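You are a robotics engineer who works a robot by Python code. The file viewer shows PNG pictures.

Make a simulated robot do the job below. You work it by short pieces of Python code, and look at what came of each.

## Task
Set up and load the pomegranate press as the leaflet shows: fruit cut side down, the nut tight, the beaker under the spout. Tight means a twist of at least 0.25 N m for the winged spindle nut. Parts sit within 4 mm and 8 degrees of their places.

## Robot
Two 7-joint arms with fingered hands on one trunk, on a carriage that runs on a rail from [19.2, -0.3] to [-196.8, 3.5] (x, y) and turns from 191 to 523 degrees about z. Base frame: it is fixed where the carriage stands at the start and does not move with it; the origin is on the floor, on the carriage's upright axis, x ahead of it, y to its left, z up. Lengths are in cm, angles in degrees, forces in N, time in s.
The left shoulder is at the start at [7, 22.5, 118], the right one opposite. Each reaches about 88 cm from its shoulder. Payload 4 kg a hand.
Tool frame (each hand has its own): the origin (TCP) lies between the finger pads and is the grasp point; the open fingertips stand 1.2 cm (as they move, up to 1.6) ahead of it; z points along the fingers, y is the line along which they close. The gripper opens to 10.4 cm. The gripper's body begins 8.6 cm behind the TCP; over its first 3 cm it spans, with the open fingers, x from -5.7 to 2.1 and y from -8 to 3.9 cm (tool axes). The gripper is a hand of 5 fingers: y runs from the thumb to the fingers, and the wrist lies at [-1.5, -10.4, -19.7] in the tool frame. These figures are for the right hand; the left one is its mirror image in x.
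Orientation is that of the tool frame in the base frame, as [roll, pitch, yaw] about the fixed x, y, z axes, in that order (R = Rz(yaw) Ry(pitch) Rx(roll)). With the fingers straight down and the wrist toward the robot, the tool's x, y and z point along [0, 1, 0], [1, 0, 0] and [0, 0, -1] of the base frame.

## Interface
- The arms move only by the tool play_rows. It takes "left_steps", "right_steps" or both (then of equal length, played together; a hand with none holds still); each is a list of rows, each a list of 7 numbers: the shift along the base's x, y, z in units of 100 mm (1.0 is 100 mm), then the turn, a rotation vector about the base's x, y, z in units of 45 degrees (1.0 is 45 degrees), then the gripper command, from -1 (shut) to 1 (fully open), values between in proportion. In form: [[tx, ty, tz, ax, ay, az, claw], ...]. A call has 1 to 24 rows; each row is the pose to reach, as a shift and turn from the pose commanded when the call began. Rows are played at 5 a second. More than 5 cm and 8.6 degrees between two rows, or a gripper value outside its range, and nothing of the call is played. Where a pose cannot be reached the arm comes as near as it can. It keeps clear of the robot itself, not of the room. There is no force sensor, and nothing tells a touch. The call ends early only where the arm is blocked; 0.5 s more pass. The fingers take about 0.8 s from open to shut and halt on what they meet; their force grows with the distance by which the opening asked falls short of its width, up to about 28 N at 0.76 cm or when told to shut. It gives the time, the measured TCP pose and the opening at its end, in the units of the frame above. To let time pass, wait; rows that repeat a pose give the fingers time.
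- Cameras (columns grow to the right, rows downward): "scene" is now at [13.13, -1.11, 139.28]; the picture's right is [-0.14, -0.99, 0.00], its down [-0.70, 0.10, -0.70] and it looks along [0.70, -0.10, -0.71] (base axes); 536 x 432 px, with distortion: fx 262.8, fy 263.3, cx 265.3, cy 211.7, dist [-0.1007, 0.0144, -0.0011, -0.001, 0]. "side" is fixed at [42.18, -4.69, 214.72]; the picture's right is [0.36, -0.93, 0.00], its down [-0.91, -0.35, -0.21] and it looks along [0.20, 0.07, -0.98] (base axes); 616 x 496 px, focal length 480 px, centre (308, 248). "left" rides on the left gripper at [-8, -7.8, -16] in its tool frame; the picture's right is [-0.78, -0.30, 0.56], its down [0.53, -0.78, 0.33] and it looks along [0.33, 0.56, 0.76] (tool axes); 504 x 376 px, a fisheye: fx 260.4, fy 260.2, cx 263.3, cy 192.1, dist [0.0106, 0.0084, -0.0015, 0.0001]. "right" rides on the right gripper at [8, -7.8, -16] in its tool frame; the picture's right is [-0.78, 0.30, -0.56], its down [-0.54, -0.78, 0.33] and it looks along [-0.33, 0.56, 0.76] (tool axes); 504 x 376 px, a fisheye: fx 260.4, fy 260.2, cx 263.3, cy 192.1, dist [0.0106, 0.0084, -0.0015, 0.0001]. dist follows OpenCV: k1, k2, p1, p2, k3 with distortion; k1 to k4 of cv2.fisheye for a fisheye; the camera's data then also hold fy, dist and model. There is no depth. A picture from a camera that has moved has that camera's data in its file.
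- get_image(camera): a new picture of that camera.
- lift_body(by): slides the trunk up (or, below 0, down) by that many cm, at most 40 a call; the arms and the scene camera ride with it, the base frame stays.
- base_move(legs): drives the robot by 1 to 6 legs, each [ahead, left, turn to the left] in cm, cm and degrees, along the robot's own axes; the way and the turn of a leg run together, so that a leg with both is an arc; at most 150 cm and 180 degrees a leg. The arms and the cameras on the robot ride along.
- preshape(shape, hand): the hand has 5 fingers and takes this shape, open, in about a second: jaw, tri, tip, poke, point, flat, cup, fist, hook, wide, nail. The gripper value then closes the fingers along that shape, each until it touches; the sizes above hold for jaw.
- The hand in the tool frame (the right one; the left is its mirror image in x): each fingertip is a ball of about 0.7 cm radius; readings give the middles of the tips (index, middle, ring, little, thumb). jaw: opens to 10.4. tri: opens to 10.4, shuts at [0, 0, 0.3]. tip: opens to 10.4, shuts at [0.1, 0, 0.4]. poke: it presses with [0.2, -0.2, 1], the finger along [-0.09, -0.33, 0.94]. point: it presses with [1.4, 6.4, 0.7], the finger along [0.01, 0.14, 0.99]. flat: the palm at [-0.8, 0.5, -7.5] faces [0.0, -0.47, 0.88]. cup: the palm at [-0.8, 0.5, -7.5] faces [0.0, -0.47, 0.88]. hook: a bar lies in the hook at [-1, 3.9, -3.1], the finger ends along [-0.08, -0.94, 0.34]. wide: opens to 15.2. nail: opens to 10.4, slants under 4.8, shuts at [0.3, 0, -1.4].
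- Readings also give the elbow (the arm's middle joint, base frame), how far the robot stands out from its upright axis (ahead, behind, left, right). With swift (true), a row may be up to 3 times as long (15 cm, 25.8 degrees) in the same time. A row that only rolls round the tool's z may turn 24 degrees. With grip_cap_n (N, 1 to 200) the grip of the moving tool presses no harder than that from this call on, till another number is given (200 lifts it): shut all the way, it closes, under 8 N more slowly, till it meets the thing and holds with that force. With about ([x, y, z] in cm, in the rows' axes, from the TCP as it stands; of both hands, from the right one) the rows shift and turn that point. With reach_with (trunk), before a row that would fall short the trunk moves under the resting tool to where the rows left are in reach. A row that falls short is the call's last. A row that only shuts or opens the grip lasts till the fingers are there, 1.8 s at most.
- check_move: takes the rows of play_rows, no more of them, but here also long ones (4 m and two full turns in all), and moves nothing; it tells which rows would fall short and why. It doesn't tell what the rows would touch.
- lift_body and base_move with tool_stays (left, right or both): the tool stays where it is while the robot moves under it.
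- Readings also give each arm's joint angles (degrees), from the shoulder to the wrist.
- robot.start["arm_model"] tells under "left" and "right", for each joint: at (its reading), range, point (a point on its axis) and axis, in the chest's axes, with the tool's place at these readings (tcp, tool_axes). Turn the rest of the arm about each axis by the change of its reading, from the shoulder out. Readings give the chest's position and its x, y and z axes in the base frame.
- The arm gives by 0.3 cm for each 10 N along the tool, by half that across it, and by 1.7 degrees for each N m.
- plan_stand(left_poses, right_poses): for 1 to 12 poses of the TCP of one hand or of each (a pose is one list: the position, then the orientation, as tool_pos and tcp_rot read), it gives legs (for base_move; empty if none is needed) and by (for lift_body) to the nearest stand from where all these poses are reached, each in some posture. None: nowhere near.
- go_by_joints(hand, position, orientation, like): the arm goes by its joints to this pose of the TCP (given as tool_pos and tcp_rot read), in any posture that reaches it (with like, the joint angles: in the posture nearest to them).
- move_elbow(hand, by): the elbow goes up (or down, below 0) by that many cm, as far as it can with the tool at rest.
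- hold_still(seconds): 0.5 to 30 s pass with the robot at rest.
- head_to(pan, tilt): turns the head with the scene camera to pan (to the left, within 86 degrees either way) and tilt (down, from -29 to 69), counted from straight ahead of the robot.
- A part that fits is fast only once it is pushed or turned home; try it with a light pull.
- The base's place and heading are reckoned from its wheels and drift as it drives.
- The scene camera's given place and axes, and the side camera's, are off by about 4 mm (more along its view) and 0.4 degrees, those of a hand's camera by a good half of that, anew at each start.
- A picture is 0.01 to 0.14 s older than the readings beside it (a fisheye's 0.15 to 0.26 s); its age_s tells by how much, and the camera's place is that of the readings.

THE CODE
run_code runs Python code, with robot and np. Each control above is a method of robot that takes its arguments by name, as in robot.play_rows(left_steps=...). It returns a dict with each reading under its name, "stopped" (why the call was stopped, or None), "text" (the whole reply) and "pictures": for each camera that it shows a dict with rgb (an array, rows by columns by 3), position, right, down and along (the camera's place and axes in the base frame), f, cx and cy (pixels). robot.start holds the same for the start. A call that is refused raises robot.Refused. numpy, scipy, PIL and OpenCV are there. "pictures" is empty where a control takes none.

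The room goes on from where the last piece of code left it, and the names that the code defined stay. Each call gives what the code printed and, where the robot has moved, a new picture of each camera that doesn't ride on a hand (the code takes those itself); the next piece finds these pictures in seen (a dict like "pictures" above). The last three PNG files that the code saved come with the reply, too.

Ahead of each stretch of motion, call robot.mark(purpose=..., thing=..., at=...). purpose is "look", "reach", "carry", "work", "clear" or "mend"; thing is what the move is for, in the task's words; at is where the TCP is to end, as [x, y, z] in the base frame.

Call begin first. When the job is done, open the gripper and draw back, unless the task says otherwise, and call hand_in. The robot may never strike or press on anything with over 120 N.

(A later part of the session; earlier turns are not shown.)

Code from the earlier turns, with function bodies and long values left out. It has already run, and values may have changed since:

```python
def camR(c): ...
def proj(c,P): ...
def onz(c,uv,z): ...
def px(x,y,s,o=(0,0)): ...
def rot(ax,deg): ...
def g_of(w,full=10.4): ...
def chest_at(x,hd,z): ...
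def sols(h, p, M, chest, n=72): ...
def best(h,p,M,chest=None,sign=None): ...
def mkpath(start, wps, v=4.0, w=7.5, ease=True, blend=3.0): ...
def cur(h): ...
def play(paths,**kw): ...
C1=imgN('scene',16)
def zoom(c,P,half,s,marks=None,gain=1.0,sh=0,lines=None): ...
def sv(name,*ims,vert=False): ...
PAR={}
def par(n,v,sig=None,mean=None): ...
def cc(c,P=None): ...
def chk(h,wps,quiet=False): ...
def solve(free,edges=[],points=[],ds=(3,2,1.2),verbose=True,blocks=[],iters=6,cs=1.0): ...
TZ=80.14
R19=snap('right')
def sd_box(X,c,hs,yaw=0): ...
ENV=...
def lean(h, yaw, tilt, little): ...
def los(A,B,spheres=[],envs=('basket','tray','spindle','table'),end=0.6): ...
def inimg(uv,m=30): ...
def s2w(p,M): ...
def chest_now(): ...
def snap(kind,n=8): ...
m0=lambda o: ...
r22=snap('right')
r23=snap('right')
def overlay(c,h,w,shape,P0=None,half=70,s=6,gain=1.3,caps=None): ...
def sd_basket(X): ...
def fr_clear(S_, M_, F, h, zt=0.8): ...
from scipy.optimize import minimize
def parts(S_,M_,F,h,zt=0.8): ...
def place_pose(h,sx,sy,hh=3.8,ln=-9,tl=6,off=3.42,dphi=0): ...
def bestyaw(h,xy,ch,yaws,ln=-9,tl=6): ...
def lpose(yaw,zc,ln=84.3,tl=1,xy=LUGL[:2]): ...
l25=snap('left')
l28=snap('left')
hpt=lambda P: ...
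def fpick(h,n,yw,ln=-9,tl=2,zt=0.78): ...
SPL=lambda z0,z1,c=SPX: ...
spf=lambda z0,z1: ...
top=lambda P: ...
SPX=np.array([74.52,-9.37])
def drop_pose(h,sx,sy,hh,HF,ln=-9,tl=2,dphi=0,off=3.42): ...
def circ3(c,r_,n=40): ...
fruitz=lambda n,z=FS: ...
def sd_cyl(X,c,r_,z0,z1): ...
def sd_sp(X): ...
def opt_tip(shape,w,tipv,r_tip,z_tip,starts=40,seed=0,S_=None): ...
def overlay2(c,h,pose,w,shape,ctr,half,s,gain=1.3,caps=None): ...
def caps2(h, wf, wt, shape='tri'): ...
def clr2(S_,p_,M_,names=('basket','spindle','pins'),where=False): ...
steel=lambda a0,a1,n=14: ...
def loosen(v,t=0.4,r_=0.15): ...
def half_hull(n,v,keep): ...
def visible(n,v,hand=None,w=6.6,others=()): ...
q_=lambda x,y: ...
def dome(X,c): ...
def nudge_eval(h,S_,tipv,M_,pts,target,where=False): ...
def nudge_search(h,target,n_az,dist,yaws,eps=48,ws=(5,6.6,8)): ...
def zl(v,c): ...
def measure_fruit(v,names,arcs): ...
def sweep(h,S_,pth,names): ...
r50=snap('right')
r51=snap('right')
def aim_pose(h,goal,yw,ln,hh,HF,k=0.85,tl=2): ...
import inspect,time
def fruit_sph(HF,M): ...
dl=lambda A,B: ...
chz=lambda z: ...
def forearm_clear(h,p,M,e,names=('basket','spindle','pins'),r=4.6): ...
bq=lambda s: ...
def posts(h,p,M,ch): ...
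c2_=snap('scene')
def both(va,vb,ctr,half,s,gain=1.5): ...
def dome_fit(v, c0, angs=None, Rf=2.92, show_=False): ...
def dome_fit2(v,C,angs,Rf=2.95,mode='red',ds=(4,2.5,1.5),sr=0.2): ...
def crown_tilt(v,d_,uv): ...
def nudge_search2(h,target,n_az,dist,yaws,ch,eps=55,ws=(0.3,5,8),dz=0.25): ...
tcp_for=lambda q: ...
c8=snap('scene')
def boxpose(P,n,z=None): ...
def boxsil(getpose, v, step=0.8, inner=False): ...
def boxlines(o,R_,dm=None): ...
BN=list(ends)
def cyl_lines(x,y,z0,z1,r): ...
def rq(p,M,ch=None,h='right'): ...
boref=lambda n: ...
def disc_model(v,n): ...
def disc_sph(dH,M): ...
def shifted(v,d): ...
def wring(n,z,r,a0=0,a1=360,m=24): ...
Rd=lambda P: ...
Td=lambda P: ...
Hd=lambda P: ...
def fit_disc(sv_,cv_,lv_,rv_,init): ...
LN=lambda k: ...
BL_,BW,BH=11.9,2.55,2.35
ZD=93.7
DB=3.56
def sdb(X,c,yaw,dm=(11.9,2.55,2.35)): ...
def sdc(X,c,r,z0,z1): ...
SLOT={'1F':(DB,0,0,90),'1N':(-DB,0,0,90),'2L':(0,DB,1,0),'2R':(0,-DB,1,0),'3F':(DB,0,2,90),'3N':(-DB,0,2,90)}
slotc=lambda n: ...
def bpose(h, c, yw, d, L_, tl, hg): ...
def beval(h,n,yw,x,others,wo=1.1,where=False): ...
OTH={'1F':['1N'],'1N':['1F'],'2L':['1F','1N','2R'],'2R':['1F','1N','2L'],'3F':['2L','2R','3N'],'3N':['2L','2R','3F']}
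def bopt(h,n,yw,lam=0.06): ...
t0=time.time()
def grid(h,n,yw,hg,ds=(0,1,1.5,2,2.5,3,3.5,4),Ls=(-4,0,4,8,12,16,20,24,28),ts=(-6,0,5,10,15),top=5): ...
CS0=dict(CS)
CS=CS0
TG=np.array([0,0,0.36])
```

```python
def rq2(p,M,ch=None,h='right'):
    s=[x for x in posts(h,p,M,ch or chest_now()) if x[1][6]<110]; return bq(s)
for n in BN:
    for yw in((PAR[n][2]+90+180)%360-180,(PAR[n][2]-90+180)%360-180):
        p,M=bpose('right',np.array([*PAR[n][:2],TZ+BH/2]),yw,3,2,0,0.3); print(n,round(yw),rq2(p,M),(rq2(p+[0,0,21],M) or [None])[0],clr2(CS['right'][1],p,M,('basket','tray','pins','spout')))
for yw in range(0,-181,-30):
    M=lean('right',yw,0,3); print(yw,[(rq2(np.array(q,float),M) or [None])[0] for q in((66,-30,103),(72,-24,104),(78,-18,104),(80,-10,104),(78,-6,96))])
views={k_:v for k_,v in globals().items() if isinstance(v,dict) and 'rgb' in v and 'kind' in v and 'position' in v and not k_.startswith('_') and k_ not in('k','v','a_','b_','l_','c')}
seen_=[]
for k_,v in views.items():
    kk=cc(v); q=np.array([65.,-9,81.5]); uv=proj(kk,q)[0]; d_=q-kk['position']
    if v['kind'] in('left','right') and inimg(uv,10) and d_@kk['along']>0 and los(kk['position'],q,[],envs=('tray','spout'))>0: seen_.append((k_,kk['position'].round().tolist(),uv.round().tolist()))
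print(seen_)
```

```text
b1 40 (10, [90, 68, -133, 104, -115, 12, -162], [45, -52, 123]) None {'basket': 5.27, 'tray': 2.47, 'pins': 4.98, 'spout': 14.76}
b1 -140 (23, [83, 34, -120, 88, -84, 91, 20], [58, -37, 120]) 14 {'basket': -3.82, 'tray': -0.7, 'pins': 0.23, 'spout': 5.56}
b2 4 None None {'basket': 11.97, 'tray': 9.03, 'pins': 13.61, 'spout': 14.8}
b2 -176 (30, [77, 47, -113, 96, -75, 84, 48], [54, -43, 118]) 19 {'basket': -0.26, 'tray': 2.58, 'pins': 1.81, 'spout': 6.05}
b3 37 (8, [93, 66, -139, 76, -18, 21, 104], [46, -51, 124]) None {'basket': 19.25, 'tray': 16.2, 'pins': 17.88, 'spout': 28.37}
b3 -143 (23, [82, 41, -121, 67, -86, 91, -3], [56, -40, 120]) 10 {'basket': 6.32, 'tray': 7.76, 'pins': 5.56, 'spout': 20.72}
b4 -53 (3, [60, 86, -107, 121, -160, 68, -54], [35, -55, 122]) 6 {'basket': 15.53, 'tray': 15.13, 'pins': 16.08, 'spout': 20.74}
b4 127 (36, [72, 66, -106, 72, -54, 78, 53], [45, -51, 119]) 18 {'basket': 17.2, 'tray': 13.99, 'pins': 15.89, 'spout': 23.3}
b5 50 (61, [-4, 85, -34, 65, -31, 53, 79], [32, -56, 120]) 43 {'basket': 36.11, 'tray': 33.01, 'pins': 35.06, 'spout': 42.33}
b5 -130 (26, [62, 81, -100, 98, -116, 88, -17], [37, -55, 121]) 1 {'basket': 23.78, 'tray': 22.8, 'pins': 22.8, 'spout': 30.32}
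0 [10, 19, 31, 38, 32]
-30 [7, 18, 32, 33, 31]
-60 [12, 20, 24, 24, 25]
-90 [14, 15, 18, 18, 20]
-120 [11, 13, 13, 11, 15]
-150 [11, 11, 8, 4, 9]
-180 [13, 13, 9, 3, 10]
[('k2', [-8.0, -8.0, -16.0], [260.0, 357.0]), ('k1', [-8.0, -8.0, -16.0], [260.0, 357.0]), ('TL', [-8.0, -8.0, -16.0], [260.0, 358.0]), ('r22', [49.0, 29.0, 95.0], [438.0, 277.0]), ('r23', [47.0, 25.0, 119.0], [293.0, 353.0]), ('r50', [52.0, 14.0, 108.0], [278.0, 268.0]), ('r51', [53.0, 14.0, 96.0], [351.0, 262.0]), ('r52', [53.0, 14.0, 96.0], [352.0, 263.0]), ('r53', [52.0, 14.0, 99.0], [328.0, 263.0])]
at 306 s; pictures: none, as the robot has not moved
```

```python
sv('a.png',zoom(cc(r51),[67,-9,81.5],(110,90),4.5,gain=1.8))
sv('b.png',zoom(cc(r22),[67,-9,81.5],(70,70),6,gain=1.8))
sv('c.png',zoom(cc(c8),[63,-9,81.5],20,20,gain=1.3),zoom(cc(c2_),[63,-9,81.5],(10,20),20,gain=1.3))
p,M=bpose('right',np.array([*PAR['b2'][:2],TZ+BH/2]),4,3,2,0,0.3)
for z in(124,130,136):
    print(z,sorted([(int(x[0]),x[1].round().astype(int).tolist(),x[2].round().tolist()) for x in sols('right',p,M,chest_at(18.5,5.7,z),24)])[::-1][:6])
```

```text
zoom origin (242, 156) s 4.5
zoom origin (368, 195) s 6
zoom origin (179, 288) s 20
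zoom origin (189, 288) s 20
124 [(15, [16, 82, -62, 129, 9, -45, 83], [34.0, -55.0, 118.0]), (15, [-15, -5, 28, 129, 20, -80, -23], [21.0, -21.0, 91.0]), (15, [-20, 7, 21, 129, 23, -75, -10], [18.0, -28.0, 92.0]), (15, [-22, 72, -18, 129, 16, -48, 64], [28.0, -54.0, 113.0]), (15, [-24, 20, 15, 129, 25, -70, 4], [18.0, -35.0, 94.0]), (15, [-27, 33, 9, 129, 25, -64, 17], [18.0, -42.0, 98.0])]
130 [(24, [22, 76, -75, 120, -1, -42, 90], [35.0, -54.0, 121.0]), (24, [-12, 68, -34, 120, 6, -43, 70], [30.0, -53.0, 116.0]), (24, [-23, 7, 18, 120, 22, -64, -11], [17.0, -28.0, 98.0]), (24, [-24, 57, -16, 120, 13, -45, 51], [25.0, -51.0, 112.0]), (24, [-26, 19, 11, 120, 23, -58, 3], [17.0, -35.0, 100.0]), (24, [-27, 45, -5, 120, 18, -49, 34], [21.0, -47.0, 107.0])]
136 [(34, [23, 69, -81, 109, -9, -39, 97], [36.0, -52.0, 123.0]), (34, [-4, 64, -47, 109, -2, -38, 77], [31.0, -52.0, 120.0]), (34, [-18, 54, -26, 109, 6, -38, 56], [26.0, -49.0, 116.0]), (34, [-24, 43, -12, 109, 13, -41, 37], [22.0, -46.0, 112.0]), (34, [-25, 19, 7, 109, 21, -48, 2], [17.0, -35.0, 106.0]), (34, [-26, 31, -2, 109, 18, -44, 19], [19.0, -41.0, 109.0])]
at 306 s; pictures: a.png, b.png, c.png
```

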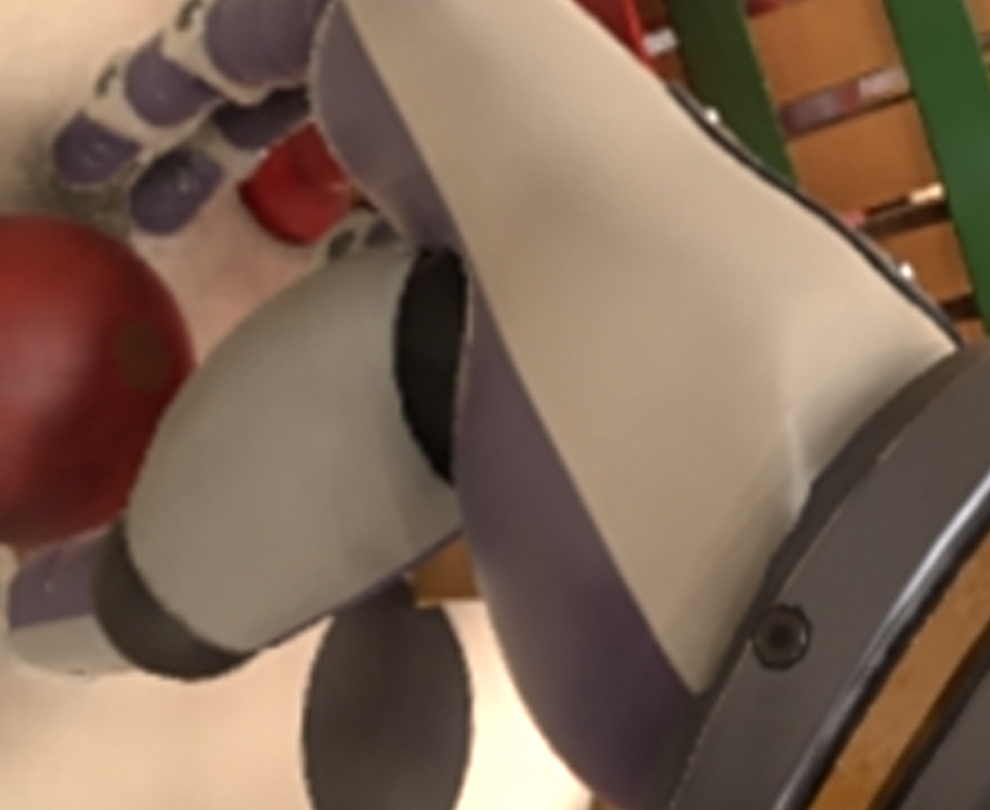

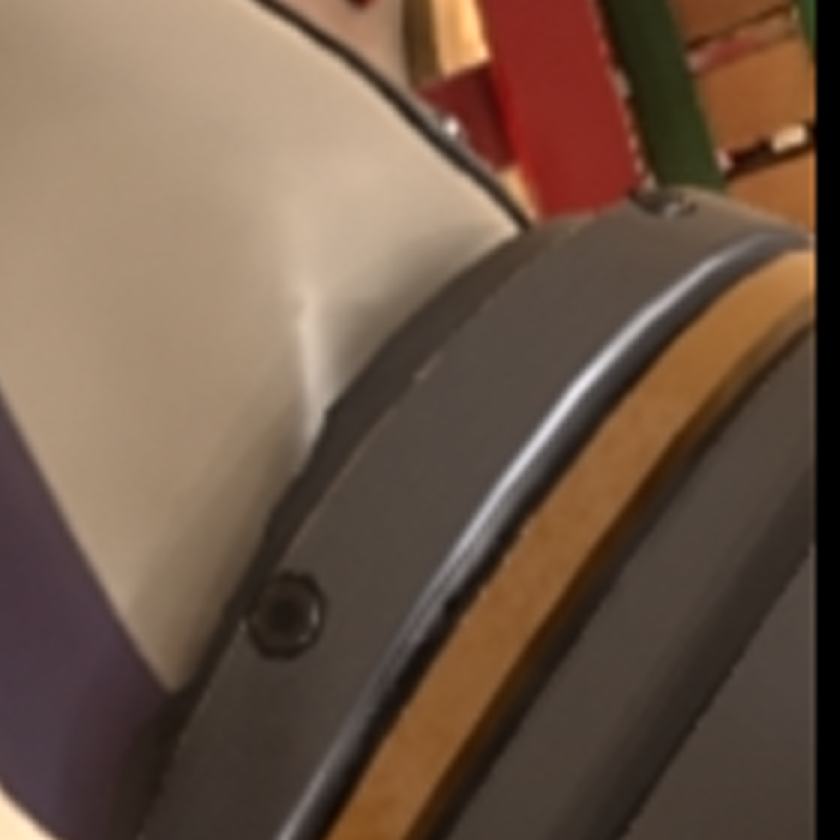

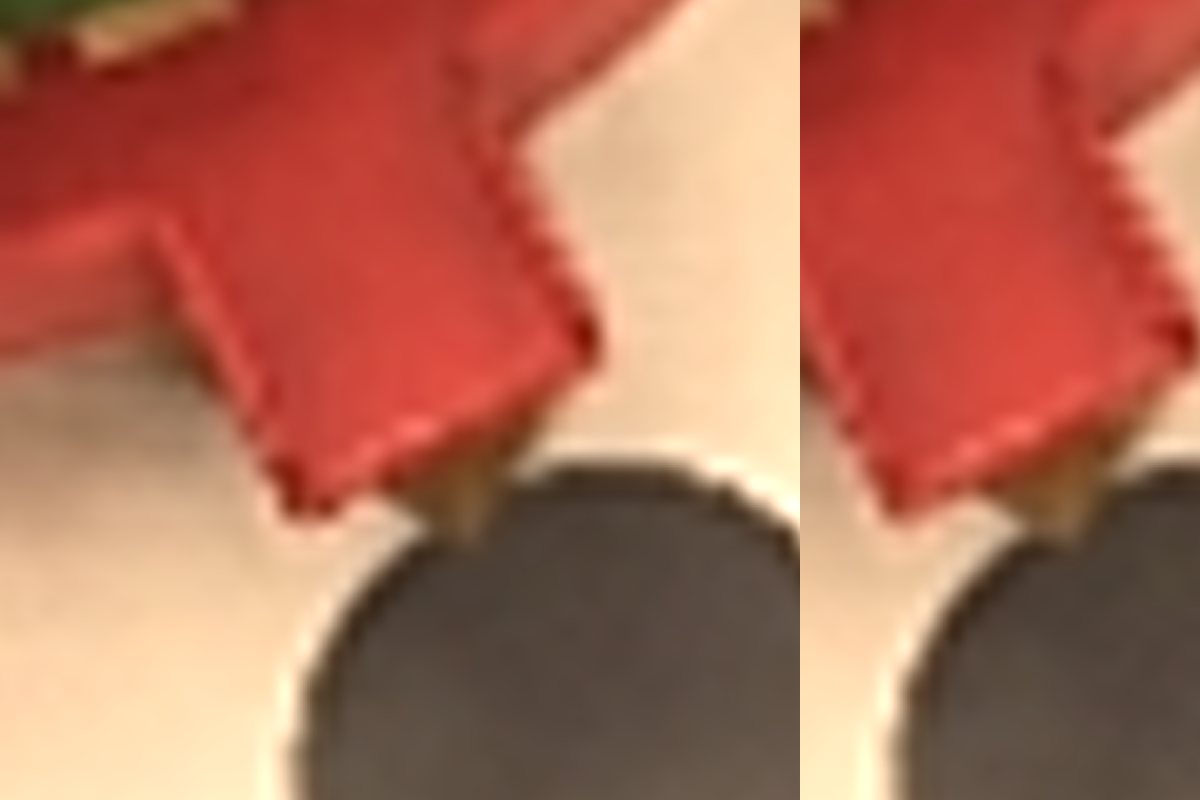

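```python
def mq(p,M,ch,q7=(-172,110)):
    s=[x for x in sols('right',p,M,ch,36) if x[1][5]>8 and x[1][4]<-30 and x[1][2]<-45 and x[1][0]<140 and q7[0]<x[1][6]<q7[1] and x[2][2]>104 and x[2][1]<ch[0][1]-12]
    return int(max(x[0] for x in s)) if s else -1
PK={'b1+':('b1',40),'b2':('b2',4),'b3+':('b3',37),'b4':('b4',-53),'b5+':('b5',50),'b2-':('b2',-176),'b3-':('b3',-143),'b5-':('b5',-130)}
PL={'1N':('1N',0,(3.2,1,-8,.45)),'1Ft':('1F',0,(2.7,3,8,.5)),'1F-':('1F',-180,(3.2,1,-9,.45)),'2L':('2L',-90,(2.9,5,0,.45)),'2R':('2R',-90,(1.8,13,7,.45)),'3N':('3N',0,(3.2,1,0,.45))}
for x_,hd in[(18.5,5.7),(18.5,-8),(18.5,-20),(10,5.7),(4,5.7)]:
  for z in(124,131,137):
    ch=chest_at(x_,hd,z); o1={};o2={}
    for k_,(n,yw) in PK.items():
        p,M=bpose('right',np.array([*PAR[n][:2],TZ+BH/2]),yw,3,2,0,0.3); q7=(-172,-20) if yw>-10 else(-172,110); o1[k_]=(mq(p,M,ch,q7),mq(p+[0,0,10],M,ch,q7))
    for k_,(n,yw,x) in PL.items():
        p,M=bpose('right',slotc(n),yw,*x); o2[k_]=(mq(p,M,ch),mq(np.array([*p[:2],max(102,p[2]+3)]),M,ch))
    print(x_,hd,z,' '.join('%s:%d/%d'%(k_,*v) for k_,v in o1.items()),'|',' '.join('%s:%d/%d'%(k_,*v) for k_,v in o2.items()))
```

```text
18.5 5.7 124 b1+:3/-1 b2:-1/3 b3+:-1/-1 b4:3/11 b5+:-1/-1 b2-:27/24 b3-:23/15 b5-:26/-1 | 1N:25/24 1Ft:19/27 1F-:23/19 2L:21/18 2R:16/17 3N:18/18
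18.5 5.7 131 b1+:3/-1 b2:-1/-1 b3+:-1/-1 b4:-1/-1 b5+:-1/-1 b2-:30/26 b3-:28/21 b5-:33/23 | 1N:29/25 1Ft:9/18 1F-:24/23 2L:19/20 2R:14/15 3N:21/20
18.5 5.7 137 b1+:-1/2 b2:-1/-1 b3+:-1/-1 b4:-1/1 b5+:-1/-1 b2-:34/28 b3-:30/25 b5-:38/29 | 1N:22/29 1Ft:2/10 1F-:26/23 2L:20/18 2R:17/15 3N:15/19
18.5 -8 124 b1+:-1/-1 b2:7/11 b3+:-1/-1 b4:11/18 b5+:-1/-1 b2-:26/25 b3-:20/15 b5-:25/16 | 1N:37/36 1Ft:24/31 1F-:-1/4 2L:14/14 2R:19/19 3N:30/29
18.5 -8 131 b1+:-1/-1 b2:0/11 b3+:-1/-1 b4:5/13 b5+:-1/-1 b2-:27/26 b3-:24/18 b5-:31/22 | 1N:33/37 1Ft:16/23 1F-:-1/-1 2L:14/15 2R:16/18 3N:29/31
18.5 -8 137 b1+:-1/-1 b2:-1/4 b3+:-1/-1 b4:2/8 b5+:-1/-1 b2-:30/26 b3-:-1/22 b5-:36/27 | 1N:28/34 1Ft:9/16 1F-:-1/-1 2L:15/14 2R:19/17 3N:21/25
18.5 -20 124 b1+:-1/-1 b2:11/20 b3+:-1/-1 b4:15/24 b5+:-1/-1 b2-:25/22 b3-:-1/14 b5-:25/18 | 1N:37/37 1Ft:30/34 1F-:-1/-1 2L:3/2 2R:9/8 3N:37/39
18.5 -20 131 b1+:-1/-1 b2:6/15 b3+:-1/-1 b4:11/18 b5+:-1/-1 b2-:24/25 b3-:-1/17 b5-:30/23 | 1N:35/37 1Ft:21/29 1F-:-1/-1 2L:2/2 2R:8/9 3N:32/36
18.5 -20 137 b1+:-1/-1 b2:3/9 b3+:-1/-1 b4:8/14 b5+:-1/-1 b2-:23/25 b3-:-1/-1 b5-:32/28 | 1N:32/35 1Ft:15/21 1F-:-1/-1 2L:1/2 2R:9/9 3N:26/28
10 5.7 124 b1+:-1/-1 b2:9/18 b3+:-1/-1 b4:14/23 b5+:-1/-1 b2-:27/20 b3-:19/15 b5-:25/16 | 1N:43/42 1Ft:26/32 1F-:-1/-1 2L:20/17 2R:15/16 3N:36/35
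10 5.7 131 b1+:-1/-1 b2:0/14 b3+:-1/-1 b4:10/15 b5+:-1/-1 b2-:30/25 b3-:-1/17 b5-:32/22 | 1N:36/43 1Ft:19/25 1F-:-1/-1 2L:19/20 2R:18/16 3N:30/32
10 5.7 137 b1+:-1/-1 b2:-1/5 b3+:-1/-1 b4:6/12 b5+:-1/-1 b2-:32/28 b3-:-1/14 b5-:38/28 | 1N:32/36 1Ft:11/19 1F-:-1/-1 2L:22/19 2R:21/19 3N:23/27
4 5.7 124 b1+:-1/-1 b2:18/29 b3+:-1/-1 b4:21/27 b5+:-1/-1 b2-:21/19 b3-:-1/-1 b5-:26/16 | 1N:45/45 1Ft:33/37 1F-:-1/-1 2L:19/17 2R:17/16 3N:41/45
4 5.7 131 b1+:-1/-1 b2:11/21 b3+:-1/-1 b4:15/20 b5+:-1/-1 b2-:23/20 b3-:-1/-1 b5-:33/23 | 1N:42/45 1Ft:26/33 1F-:-1/-1 2L:20/20 2R:21/19 3N:33/37
4 5.7 137 b1+:-1/-1 b2:6/15 b3+:-1/-1 b4:15/18 b5+:-1/-1 b2-:13/22 b3-:-1/-1 b5-:35/28 | 1N:38/42 1Ft:22/26 1F-:-1/-1 2L:20/21 2R:24/22 3N:30/32
at 306 s; pictures: none, as the robot has not moved
```

```python
k=cc(c8); f_=lambda x,y,z=TZ:onz(k,px(x,y,20,(179,288)),z).round(2)
print(f_(462,548),f_(385,497),f_(545,410),f_(165,345),f_(200,385))
k=cc(r51); print([onz(k,px(*q,4.5,(242,156)),z).round(2) for q,z in(((418,604),TZ),((470,603),TZ+1.5))])
vs=[]
for k_,v in views.items():
    kk=cc(v); n_vis=0
    for q in([63,-8,81.3],[65,-6,81.3],[67,-4,81.3],[69,-3,81.3]):
        q=np.array(q,float); uv=proj(kk,q)[0]; H_,W_=v['rgb'].shape[:2]
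        if (q-kk['position'])@kk['along']>0 and 5<uv[0]<W_-5 and 5<uv[1]<H_-5 and los(kk['position'],q,[],envs=('tray','spout'))>-0.3: n_vis+=1
    if n_vis and kk['position'][2]>50: vs.append((k_,v['kind'],n_vis,kk['position'].round().tolist()))
print(vs)
for nm in('V_r2','V_s2','V_d2','s24'): print(nm, nm in globals() and cc(globals()[nm])['position'].round())
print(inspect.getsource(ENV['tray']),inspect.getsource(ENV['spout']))
```

```text
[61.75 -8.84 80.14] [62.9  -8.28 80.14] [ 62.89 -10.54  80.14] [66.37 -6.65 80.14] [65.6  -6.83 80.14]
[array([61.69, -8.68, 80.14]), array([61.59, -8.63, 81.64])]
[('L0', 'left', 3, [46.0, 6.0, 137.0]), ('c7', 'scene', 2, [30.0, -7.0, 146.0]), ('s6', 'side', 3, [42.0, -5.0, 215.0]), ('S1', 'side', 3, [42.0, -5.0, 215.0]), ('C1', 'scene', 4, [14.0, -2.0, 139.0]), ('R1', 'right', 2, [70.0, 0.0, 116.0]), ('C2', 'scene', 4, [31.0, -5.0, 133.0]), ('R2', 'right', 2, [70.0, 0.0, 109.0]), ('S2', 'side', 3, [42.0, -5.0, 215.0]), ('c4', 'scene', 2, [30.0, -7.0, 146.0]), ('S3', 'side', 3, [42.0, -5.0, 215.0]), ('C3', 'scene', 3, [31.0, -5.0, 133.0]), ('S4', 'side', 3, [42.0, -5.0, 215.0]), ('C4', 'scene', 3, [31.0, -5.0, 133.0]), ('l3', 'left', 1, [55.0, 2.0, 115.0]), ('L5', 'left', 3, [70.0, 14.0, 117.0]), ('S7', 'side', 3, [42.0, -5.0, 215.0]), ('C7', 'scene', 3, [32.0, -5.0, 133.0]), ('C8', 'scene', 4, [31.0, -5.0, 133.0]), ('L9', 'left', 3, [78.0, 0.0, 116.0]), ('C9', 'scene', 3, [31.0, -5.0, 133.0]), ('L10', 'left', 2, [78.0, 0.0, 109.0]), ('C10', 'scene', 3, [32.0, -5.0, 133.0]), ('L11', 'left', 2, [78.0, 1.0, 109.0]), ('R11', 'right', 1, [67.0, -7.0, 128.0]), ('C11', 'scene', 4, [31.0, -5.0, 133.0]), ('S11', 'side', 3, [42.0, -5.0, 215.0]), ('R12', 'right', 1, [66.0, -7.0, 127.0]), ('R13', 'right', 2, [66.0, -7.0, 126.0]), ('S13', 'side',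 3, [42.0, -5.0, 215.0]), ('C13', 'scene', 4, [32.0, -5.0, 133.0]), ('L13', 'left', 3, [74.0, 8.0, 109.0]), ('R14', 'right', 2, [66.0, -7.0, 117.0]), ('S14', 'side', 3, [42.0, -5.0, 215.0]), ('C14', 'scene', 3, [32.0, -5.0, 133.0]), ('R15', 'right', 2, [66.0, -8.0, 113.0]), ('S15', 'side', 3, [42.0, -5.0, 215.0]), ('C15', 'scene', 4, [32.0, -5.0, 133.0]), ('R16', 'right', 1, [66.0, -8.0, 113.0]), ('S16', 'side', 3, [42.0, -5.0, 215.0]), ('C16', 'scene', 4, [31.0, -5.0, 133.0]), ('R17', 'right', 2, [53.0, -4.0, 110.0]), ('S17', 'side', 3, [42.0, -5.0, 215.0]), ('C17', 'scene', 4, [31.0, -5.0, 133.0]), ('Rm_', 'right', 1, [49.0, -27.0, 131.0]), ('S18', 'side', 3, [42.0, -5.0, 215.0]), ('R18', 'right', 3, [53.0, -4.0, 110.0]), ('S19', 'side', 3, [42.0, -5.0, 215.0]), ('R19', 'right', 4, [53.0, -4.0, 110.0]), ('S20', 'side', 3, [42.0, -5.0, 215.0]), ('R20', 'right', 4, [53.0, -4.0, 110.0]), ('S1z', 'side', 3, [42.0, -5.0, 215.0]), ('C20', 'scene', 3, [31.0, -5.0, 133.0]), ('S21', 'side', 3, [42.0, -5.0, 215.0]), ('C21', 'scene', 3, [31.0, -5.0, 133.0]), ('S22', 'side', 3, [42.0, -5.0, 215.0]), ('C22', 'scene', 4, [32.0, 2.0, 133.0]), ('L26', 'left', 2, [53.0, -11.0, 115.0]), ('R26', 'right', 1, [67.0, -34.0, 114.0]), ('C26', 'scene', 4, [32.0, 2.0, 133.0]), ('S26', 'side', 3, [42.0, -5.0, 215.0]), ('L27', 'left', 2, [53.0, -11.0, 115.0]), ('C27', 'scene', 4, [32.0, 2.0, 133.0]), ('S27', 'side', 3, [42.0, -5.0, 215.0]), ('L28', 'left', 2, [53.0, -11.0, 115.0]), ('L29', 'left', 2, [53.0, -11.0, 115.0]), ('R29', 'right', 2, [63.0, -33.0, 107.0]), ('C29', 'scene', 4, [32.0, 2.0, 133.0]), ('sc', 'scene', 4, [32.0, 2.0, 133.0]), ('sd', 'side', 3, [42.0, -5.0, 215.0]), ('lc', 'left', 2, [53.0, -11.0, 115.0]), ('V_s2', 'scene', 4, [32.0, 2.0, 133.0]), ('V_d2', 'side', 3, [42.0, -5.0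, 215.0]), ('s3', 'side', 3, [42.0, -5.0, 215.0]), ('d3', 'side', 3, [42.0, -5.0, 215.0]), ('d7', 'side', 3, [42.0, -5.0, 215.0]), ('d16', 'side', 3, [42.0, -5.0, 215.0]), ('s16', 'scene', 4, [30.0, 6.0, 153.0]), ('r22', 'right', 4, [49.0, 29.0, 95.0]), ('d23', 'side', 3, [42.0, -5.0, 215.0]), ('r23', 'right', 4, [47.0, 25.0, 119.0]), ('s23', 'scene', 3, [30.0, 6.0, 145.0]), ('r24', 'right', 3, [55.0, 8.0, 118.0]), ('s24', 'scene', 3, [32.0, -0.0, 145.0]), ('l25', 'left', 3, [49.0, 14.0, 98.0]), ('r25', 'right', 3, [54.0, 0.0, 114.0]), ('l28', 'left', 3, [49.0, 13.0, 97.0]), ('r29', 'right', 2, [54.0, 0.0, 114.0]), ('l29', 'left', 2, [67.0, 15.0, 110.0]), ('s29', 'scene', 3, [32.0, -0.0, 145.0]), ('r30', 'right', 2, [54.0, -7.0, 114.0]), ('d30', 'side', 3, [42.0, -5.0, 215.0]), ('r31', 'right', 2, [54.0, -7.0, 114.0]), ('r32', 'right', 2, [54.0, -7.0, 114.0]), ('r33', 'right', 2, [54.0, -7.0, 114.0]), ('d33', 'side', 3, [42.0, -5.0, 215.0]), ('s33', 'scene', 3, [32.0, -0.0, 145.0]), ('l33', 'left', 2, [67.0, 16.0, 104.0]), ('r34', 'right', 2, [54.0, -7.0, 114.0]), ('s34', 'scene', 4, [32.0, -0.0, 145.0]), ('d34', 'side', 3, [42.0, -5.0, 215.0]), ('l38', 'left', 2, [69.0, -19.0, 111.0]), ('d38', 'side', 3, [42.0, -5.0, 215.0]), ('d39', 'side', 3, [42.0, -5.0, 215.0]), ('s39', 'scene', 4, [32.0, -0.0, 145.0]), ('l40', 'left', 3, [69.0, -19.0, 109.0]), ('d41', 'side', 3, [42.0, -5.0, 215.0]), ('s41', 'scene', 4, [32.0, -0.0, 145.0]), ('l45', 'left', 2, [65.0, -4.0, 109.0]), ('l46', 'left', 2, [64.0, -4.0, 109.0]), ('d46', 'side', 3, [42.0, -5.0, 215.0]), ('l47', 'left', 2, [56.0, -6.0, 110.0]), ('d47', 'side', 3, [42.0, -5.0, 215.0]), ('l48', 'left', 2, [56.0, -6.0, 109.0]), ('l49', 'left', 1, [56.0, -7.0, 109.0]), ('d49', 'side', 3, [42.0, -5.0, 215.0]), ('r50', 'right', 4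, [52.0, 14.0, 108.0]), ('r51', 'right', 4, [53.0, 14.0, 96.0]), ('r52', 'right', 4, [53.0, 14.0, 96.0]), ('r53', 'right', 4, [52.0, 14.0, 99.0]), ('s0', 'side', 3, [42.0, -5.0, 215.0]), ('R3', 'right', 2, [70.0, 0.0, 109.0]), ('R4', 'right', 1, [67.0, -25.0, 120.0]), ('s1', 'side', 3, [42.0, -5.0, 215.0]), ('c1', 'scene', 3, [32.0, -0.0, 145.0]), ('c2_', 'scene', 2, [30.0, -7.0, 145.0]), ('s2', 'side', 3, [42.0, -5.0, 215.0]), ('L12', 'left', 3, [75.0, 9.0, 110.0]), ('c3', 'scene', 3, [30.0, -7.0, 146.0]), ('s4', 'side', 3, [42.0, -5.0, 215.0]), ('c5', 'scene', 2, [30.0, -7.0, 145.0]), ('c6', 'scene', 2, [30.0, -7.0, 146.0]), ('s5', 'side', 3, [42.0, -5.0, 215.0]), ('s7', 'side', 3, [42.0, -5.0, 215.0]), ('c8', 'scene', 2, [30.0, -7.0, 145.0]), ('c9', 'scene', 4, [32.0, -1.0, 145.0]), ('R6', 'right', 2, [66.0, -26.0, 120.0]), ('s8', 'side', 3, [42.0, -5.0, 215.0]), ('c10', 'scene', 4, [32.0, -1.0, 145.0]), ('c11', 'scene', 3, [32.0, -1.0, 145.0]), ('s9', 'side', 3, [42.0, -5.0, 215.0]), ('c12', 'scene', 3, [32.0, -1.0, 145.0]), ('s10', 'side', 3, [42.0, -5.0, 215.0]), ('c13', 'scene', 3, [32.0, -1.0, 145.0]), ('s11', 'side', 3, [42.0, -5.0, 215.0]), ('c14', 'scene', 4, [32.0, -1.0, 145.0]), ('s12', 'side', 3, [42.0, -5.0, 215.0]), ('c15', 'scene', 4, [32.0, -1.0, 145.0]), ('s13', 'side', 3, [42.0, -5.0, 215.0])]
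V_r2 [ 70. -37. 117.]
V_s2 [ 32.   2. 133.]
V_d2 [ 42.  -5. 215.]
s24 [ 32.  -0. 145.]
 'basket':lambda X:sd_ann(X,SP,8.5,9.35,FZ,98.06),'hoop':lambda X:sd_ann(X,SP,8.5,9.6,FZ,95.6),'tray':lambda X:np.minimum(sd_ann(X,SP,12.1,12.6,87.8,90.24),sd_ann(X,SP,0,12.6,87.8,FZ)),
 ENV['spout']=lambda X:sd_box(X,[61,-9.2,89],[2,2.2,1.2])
at 306 s; pictures: none, as the robot has not moved
```

```python
par('b6',[67.63,-7.27,27],[.5,.5,5]); BLn=boxlines(*boxpose(PAR,'b6'))
sp_=[np.array([[62.5,-7,z],[59.2,-7,z],[59.2,-11.4,z],[62.5,-11.4,z]]) for z in(87.8,90.2)]
ims=[zoom(cc(v),[63,-8,84],hf,int(270/hf),gain=g_,lines=BLn+sp_) for v,hf,g_ in((r50,54,1.8),(l25,67,1.8),(l28,67,1.8),(C1,18,1.3),(r23,45,1.6),(R19,67,1.6))]
sv('a.png',np.concatenate([i[:536,:536] for i in ims[:3]],1),np.concatenate([i[:536,:536] for i in ims[3:]],1),vert=True)
```

```text
zoom origin (229, 223) s 5
zoom origin (447, -79) s 4
zoom origin (445, -78) s 4
zoom origin (246, 205) s 15
zoom origin (250, 315) s 6
zoom origin (103, 228) s 4
at 306 s; pictures: a.png
```

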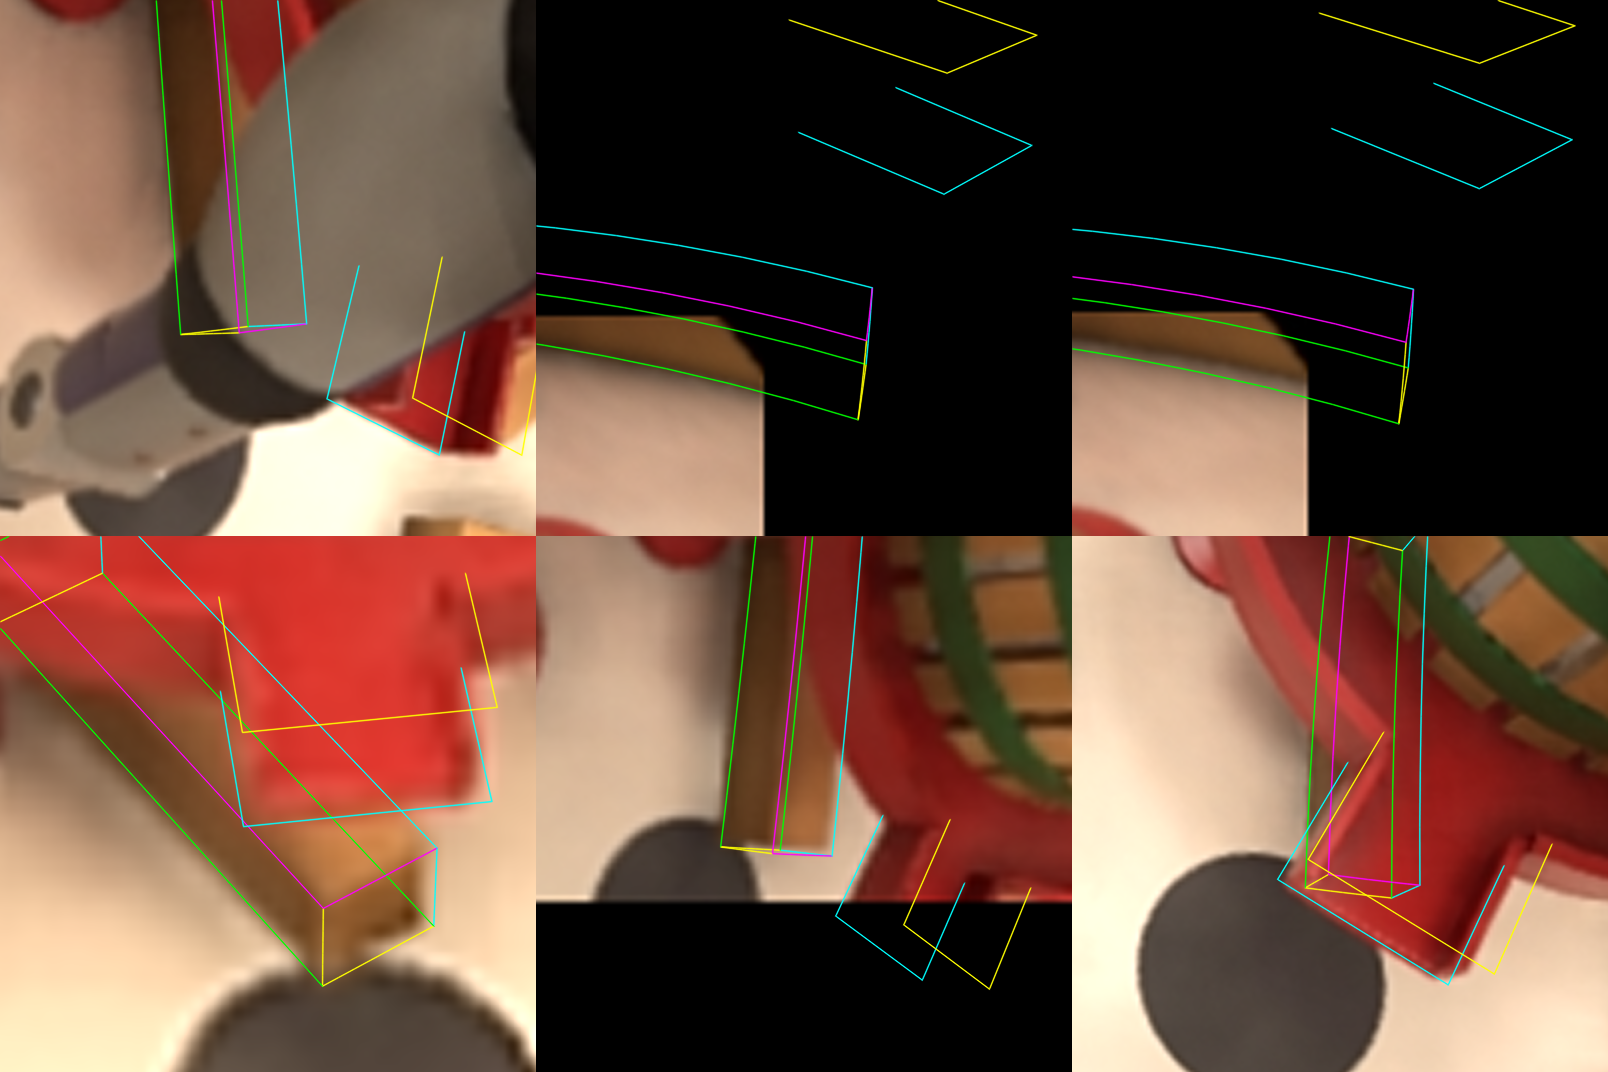

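```python
ch=chest_now()
for n,yw in(('b4',-53),('b2',4),('b1',40),('b3',37)):
    for L_,tl in((0,-9),(5,-9),(10,-8),(-3,-10)):
        p,M=bpose('right',np.array([*PAR[n][:2],TZ+BH/2]),yw,3.1,L_,tl,0.4); print(n,L_,tl,[mq(p+[0,0,dz],M,ch,(-172,-20)) for dz in(0,8,16)],end=' | ')
    print()
ENV['spout']=lambda X:sd_box(X,[61.2,-9.25,88.45],[1.95,2.1,0.7])
ENV['legs']=lambda X:np.minimum(*[np.minimum(sdc(X,c_,1.9,80,81),sdc(X,c_,1.1,80,88)) for c_ in((66,-2),(66,-16.8))])
def b6pose(h,s_,L_,tl,hg,dy=0):
    u=np.array([np.cos(np.radians(PAR['b6'][2])),np.sin(np.radians(PAR['b6'][2])),0]); q=np.array([*PAR['b6'][:2],TZ+hg])+(s_-5.95)*u
    M=lean(h,PAR['b6'][2]+(-90 if h=='right' else 90)+dy,tl,L_); return q-M@TG,M,u
S5=caps2('right',4.0,4.0); res=[]
for s_ in(1.2,1.5):
  for L_ in(32,36,40,44,48):
    for tl in(-12,-8,-4,0,4,8):
      for hg in(1.35,1.55):
        p,M,u=b6pose('right',s_,L_,tl,hg); c_=[clr2(S_,p,M,('spout','tray','table','legs')) for S_ in(CS['right'][0],S5)]
        X=S5[:,:3]@M.T+p; body=S5[:,2]<-1.5; tb=(ENV['table'](X)-S5[:,3])[body].min()
        res.append((min(min(c['spout'],c['tray'],c['legs']) for c in c_),round(float(tb),2),min(c['table'] for c in c_),s_,L_,tl,hg))
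res=[r_ for r_ in res if r_[2]>-0.02 and r_[1]>0.5]; res.sort(key=lambda r_:-r_[0])
for r_ in res[:10]:
    p,M,u=b6pose('right',*r_[3:]); print(r_,clr2(S5,p,M,('spout','tray'),True),[mq(p,M,chest_at(18.5,5.7,z),(-172,20)) for z in(124,131,136)])
```

```text
b4 0 -9 [17, 18, 13] | b4 5 -9 [-1, 17, 12] | b4 10 -8 [-1, 15, 10] | b4 -3 -10 [21, 19, 14] | 
b2 0 -9 [10, 9, -1] | b2 5 -9 [13, 10, 5] | b2 10 -8 [14, 11, 6] | b2 -3 -10 [10, 8, -1] | 
b1 0 -9 [8, 1, -1] | b1 5 -9 [-1, -1, -1] | b1 10 -8 [-1, -1, -1] | b1 -3 -10 [9, 5, 1] | 
b3 0 -9 [-1, -1, -1] | b3 5 -9 [-1, -1, -1] | b3 10 -8 [-1, -1, -1] | b3 -3 -10 [-1, -1, -1] | 
(0.42, 0.62, 0.1, 1.2, 48, 4, 1.35) {'spout': (0.42, [0.6, 1.4, -8.5]), 'tray': (0.99, [0.9, 3.1, -5.8])} [-1, -1, -1]
(0.42, 0.82, 0.3, 1.2, 48, 4, 1.55) {'spout': (0.42, [0.6, 1.4, -8.5]), 'tray': (0.85, [0.9, 3.2, -5.3])} [-1, -1, -1]
(0.3, 0.8, 0.17, 1.2, 48, 0, 1.55) {'spout': (0.34, [0.2, -2.3, -7.3]), 'tray': (0.95, [0.9, 3.1, -5.8])} [-1, -1, -1]
(0.22, 0.64, 0.23, 1.2, 48, 8, 1.35) {'spout': (0.22, [0.6, 1.4, -8.5]), 'tray': (0.89, [0.9, 3.2, -5.3])} [-1, -1, -1]
(0.22, 0.84, 0.43, 1.2, 48, 8, 1.55) {'spout': (0.22, [0.6, 1.4, -8.5]), 'tray': (0.74, [0.9, 3.2, -5.3])} [-1, -1, -1]
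(0.18, 0.62, 0.1, 1.5, 48, 4, 1.35) {'spout': (0.18, [0.6, 1.4, -8.5]), 'tray': (0.78, [0.9, 3.1, -5.8])} [-1, -1, -1]
(0.18, 0.82, 0.3, 1.5, 48, 4, 1.55) {'spout': (0.18, [0.6, 1.4, -8.5]), 'tray': (0.64, [0.9, 3.1, -5.8])} [-1, -1, -1]
(0.06, 0.8, 0.17, 1.5, 48, 0, 1.55) {'spout': (0.1, [0.2, -2.3, -7.3]), 'tray': (0.75, [0.9, 3.1, -5.8])} [-1, -1, -1]
(0.01, 1.06, 0.14, 1.2, 44, 4, 1.35) {'spout': (0.01, [0.5, 0.4, -9.1]), 'tray': (0.56, [0.9, 3.1, -5.8])} [-1, -1, -1]
(0.01, 1.26, 0.34, 1.2, 44, 4, 1.55) {'spout': (0.01, [0.5, 0.4, -9.1]), 'tray': (0.44, [0.9, 3.1, -5.8])} [-1, -1, -1]
at 306 s; pictures: none, as the robot has not moved
```

```python
CS={hh_:(caps2(hh_,BW-.35,BW-.35),caps2(hh_,BW+0.75,BW+0.75)) for hh_ in('left','right')}
grid('right','1N',0,0.5,ds=(2.7,3.0,3.3,3.6),Ls=(0,3,6,9),ts=(-9,-7,-5,-3,0),top=8)
X1=(3.2,3,-6,0.5); print(beval('right','1N',0,X1,OTH['1N'],where=True))
h='right'; bc=lambda n:np.array([*PAR[n][:2],TZ+BH/2])
pB,MB=bpose(h,bc('b2'),PAR['b2'][2]+90,*X1); pS,MS=bpose(h,slotc('1N'),0,*X1); g55=g_of(5.5)
p0,M0,g0=cur(h)
W=[(p0+[0,-0.5,3.0],M0,g0,1.8),(p0+[-0.8,-3.0,6.8],lean(h,-2,-3,15),g0,2.6),(np.array([66.5,-23.0,101.5]),lean(h,0,-6,8),g_of(4.6)),(np.array([61.5,-28.0,93.0]),lean(h,3,-6,4),g55),(pB+[0,0,4.0],MB,g55,2.8)]
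pth=mkpath(cur(h),W,3.6,7.5); print(sweep(h,caps2(h,3.8,3.8),pth,['basket','tray','spindle','pins','hub']),[mq(x[0],x[1],ch,(-172,-20)) for x in pth])
W2=[(pB,MB,g55),(pB+[1,1,9],MB,-1),(np.array([64.5,-24.0,101.5]),MB,-1),(pS+[0,0,6.5],MS,-1),(pS,MS,-1)]
print(chk(h,W+W2))
```

```text
1N 0.5 ((0.550071562758756, 'spindle', [0.6, 2.3, -8.0], 0), 3.3, 0, -9)
1N 0.5 ((0.5414961219297637, 'basket', [0.0, -3.1, -2.1], 0), 3.3, 3, -9)
1N 0.5 ((0.5023539900964668, 'basket', [0.0, -3.1, -2.1], 0), 3.3, 0, -7)
1N 0.5 ((0.4767369584780682, 'basket', [0.0, -3.1, -2.1], 0), 3.3, 6, -9)
1N 0.5 ((0.45945527398073216, 'basket', [0.0, -3.1, -2.1], 0), 3.6, 0, -9)
1N 0.5 ((0.45718014778391625, 'basket', [0.0, -3.1, -2.1], 0), 3.0, 9, -7)
1N 0.5 ((0.45327981602021783, 'hub', [0.8, 2.8, -0.5], 0), 3.0, 6, -7)
1N 0.5 ((0.45061486714776333, 'basket', [-4.2, 0.3, -4.4], 0), 3.0, 9, -9)
(0.44135662128408415, 'basket', [0.0, -3.1, -2.1], 0)
{'basket': 1.78, 'tray': 6.32, 'spindle': 1.05, 'pins': 3.51, 'hub': 0.65} [24, 25, 24, 23, 20, 17, 14, 12, 10, 9, 9, 10, 12, 12]
every row is in reach
True
at 306 s; pictures: scene, side
```

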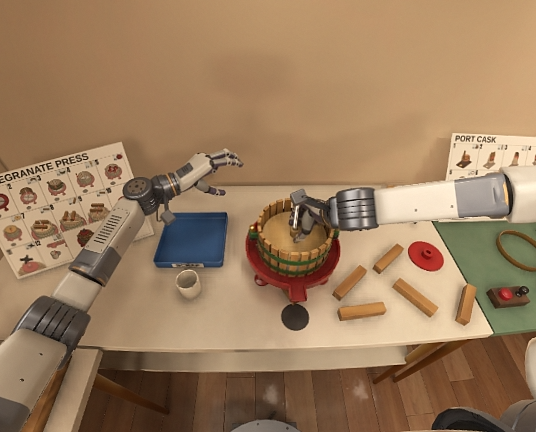

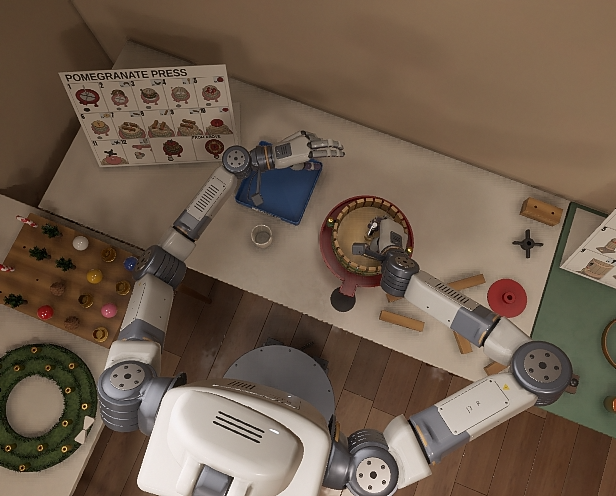

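```python
X1=(3.3,2.5,-7,0.5)
pB,MB=bpose(h,bc('b2'),PAR['b2'][2]+90,*X1); pS,MS=bpose(h,slotc('1N'),0,*X1)
W[-1]=(pB+[0,0,3.6],MB,g55,2.8)
pth=mkpath(cur(h),W,3.6,7.5); assert chk(h,W)
robot.mark(purpose='clear',thing='wooden disc',at=W[1][0].round(1).tolist())
play({h:pth[:4]})
robot.mark(purpose='reach',thing='block',at=pB.round(1).tolist())
play({h:pth[4:]+[pth[-1]]})
def vis_filter(v,fn,w_=None):
    # keep only samples that the hand does not hide
    k=cc(v); X=fn(PAR,k)[0]; p_,M_=s2w(*v['tcp']); t_=v['tips']; S_=caps2(v['kind'],2*(t_[0,1]-0.7),2*(-t_[4,1]-0.78)); C_=S_[:-12,:3]@M_.T+p_; r_=S_[:-12,3]; ok=[]
    for x in X:
        d=x-k['position']; D=np.linalg.norm(d); d/=D; V_=C_-k['position']; t=np.clip(V_@d,0,D); gap=np.linalg.norm(V_-t[:,None]*d,axis=1)-r_
        ok.append((gap/np.maximum(t,2)).min()>0.016 and inimg(proj(k,x)[0],6))
    ok=np.array(ok); return lambda P,k_:tuple(a_[ok] for a_ in fn(P,k_))
def fit_block(v,n,z=None,free_dims=False):
    nm=n+'a'; par(nm,PAR[n],[.5,.5,3]); gp=lambda P:boxpose(P,nm,z)
    for ds in[(4,2.5),(1.5,1.2)]: solve([nm]+(['bd'] if free_dims and ds[0]<2 else []),[(v,vis_filter(v,boxsil(gp,v,0.5)),'nb')],ds=ds,verbose=ds[0]<2)
    return zoom(cc(v),[*PAR[nm][:2],TZ+1],(125,110),4,gain=1.2,lines=boxlines(*gp(PAR)))
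R17=snap('right'); c16=snap('scene'); s14=snap('side')
sv('a.png',fit_block(R17,'b2')); print(PAR['b2'])
```

```text
every row is in reach
right pos [ 73.42 -12.97 101.99] rpy [-177.3, -15.3, 87.1] w 3.71 | err [ 0.11 -0.09  0.15] 0.3 deg q [110.4, 54.3, -121.4, 120.5, -123.1, 51.6, -86.4] elb [50.44, -46.2, 131.0]
right pos [ 59.22 -29.67  85.8 ] rpy [-173.2, -2.3, 94.0] w 5.44 | err [ 0.15 -0.18  0.03] 0.3 deg q [90.6, 84.4, -130.5, 130.4, -151.7, 45.8, -103.6] elb [36.05, -54.57, 122.96]
b2a [ 58.37 -26.44 -85.99] +- [0.01 0.02 0.19]
edges Ri238:48/0.60
zoom origin (75, 121) s 4
[ 58.77 -26.18 -85.68]
at 309 s; pictures: scene, side, a.png
```

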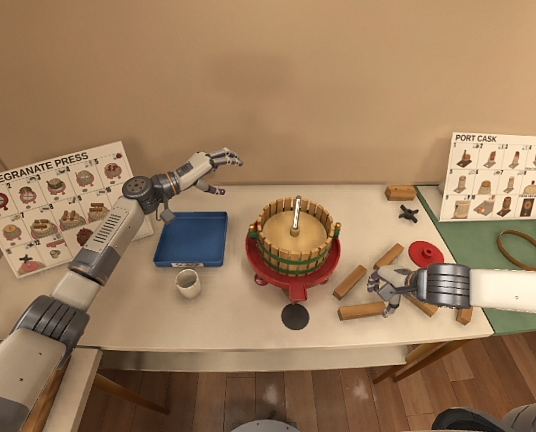

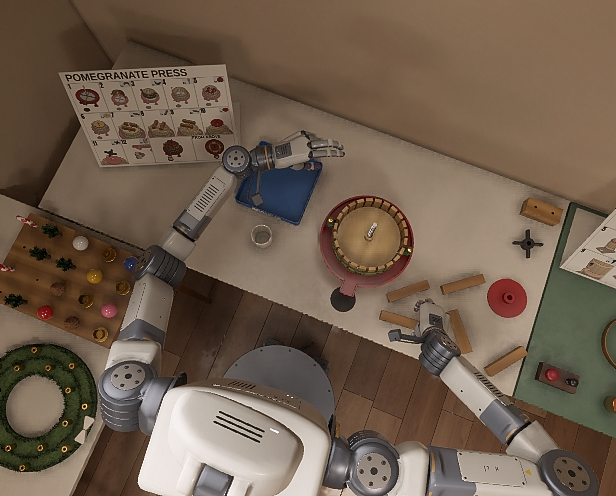

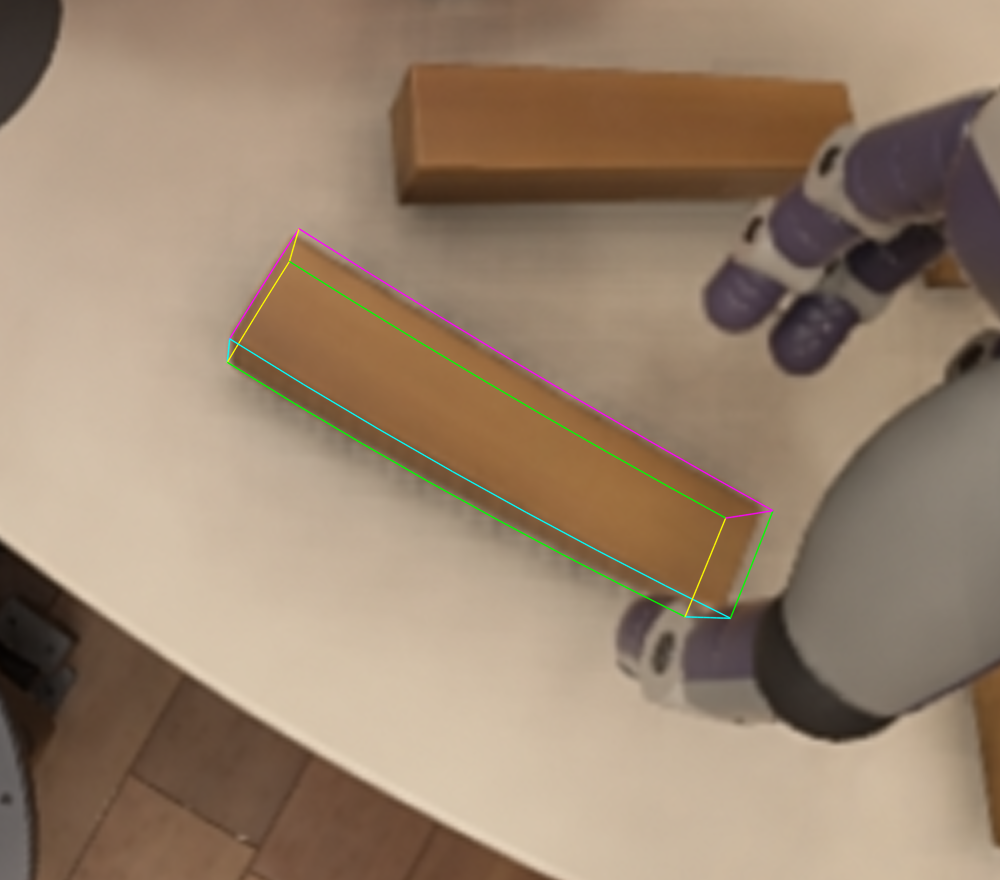

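```python
par('bd',[11.75,2.48,2.35],[.4,.3,.3]); par('v_'+R17['name'],np.zeros(6),[.3]*3+[.15]*3)
for n in('b1','b2'): par(n,PAR[n],[.05,.05,.4])
def innerf(gp,v):
    a_=boxsil(gp,v,0.5,True); b_=boxsil(gp,v,0.5); k=cc(v); Xa=a_(PAR,k)[0]; Xb=b_(PAR,k)[0]; ok=np.array([np.linalg.norm(Xb-x,axis=1).min()>1e-6 for x in Xa]); return lambda P,k_:tuple(x[ok] for x in a_(P,k_))
PAR['v_'+R17['name']][:3]=camR(R17)@np.array([0.35,0.25,0])
for ds in[(4,2.5),(2,1.5,1.2)]:
    E=[]
    for n in('b1','b2'):
        gp=lambda P,n=n:boxpose(P,n); E+=[(R17,vis_filter(R17,boxsil(gp,R17,0.5)),'nb'),(R17,vis_filter(R17,innerf(gp,R17)),'rgb')]
    solve(['bd','b1','b2','v_'+R17['name']],E,ds=ds,verbose=ds[0]<3)
print(cc(R17)['position']-cc(R17,{**PAR,'v_'+R17['name']:np.zeros(6)})['position'],PAR['v_'+R17['name']])
sv('a.png',zoom(cc(R17),[*PAR['b2'][:2]+[3,0],TZ+1],(110,90),5,gain=1.2,lines=boxlines(*boxpose(PAR,'b1'))+boxlines(*boxpose(PAR,'b2'))))
```

```text
bd [11.84  2.55  2.4 ] +- [0.08 0.02 0.05]
b1 [ 67.14 -25.2  -50.4 ] +- [0.05 0.04 0.18]
b2 [ 58.78 -26.2  -85.59] +- [0.04 0.04 0.17]
edges Ri238:56/0.15 Ri238:29/0.16 Ri238:58/0.17 Ri238:22/0.07
[0.37 0.13 0.29] [ 0.19 -0.43 -0.1  -0.05  0.03 -0.03]
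zoom origin (105, 114) s 5
at 309 s; pictures: a.png
```

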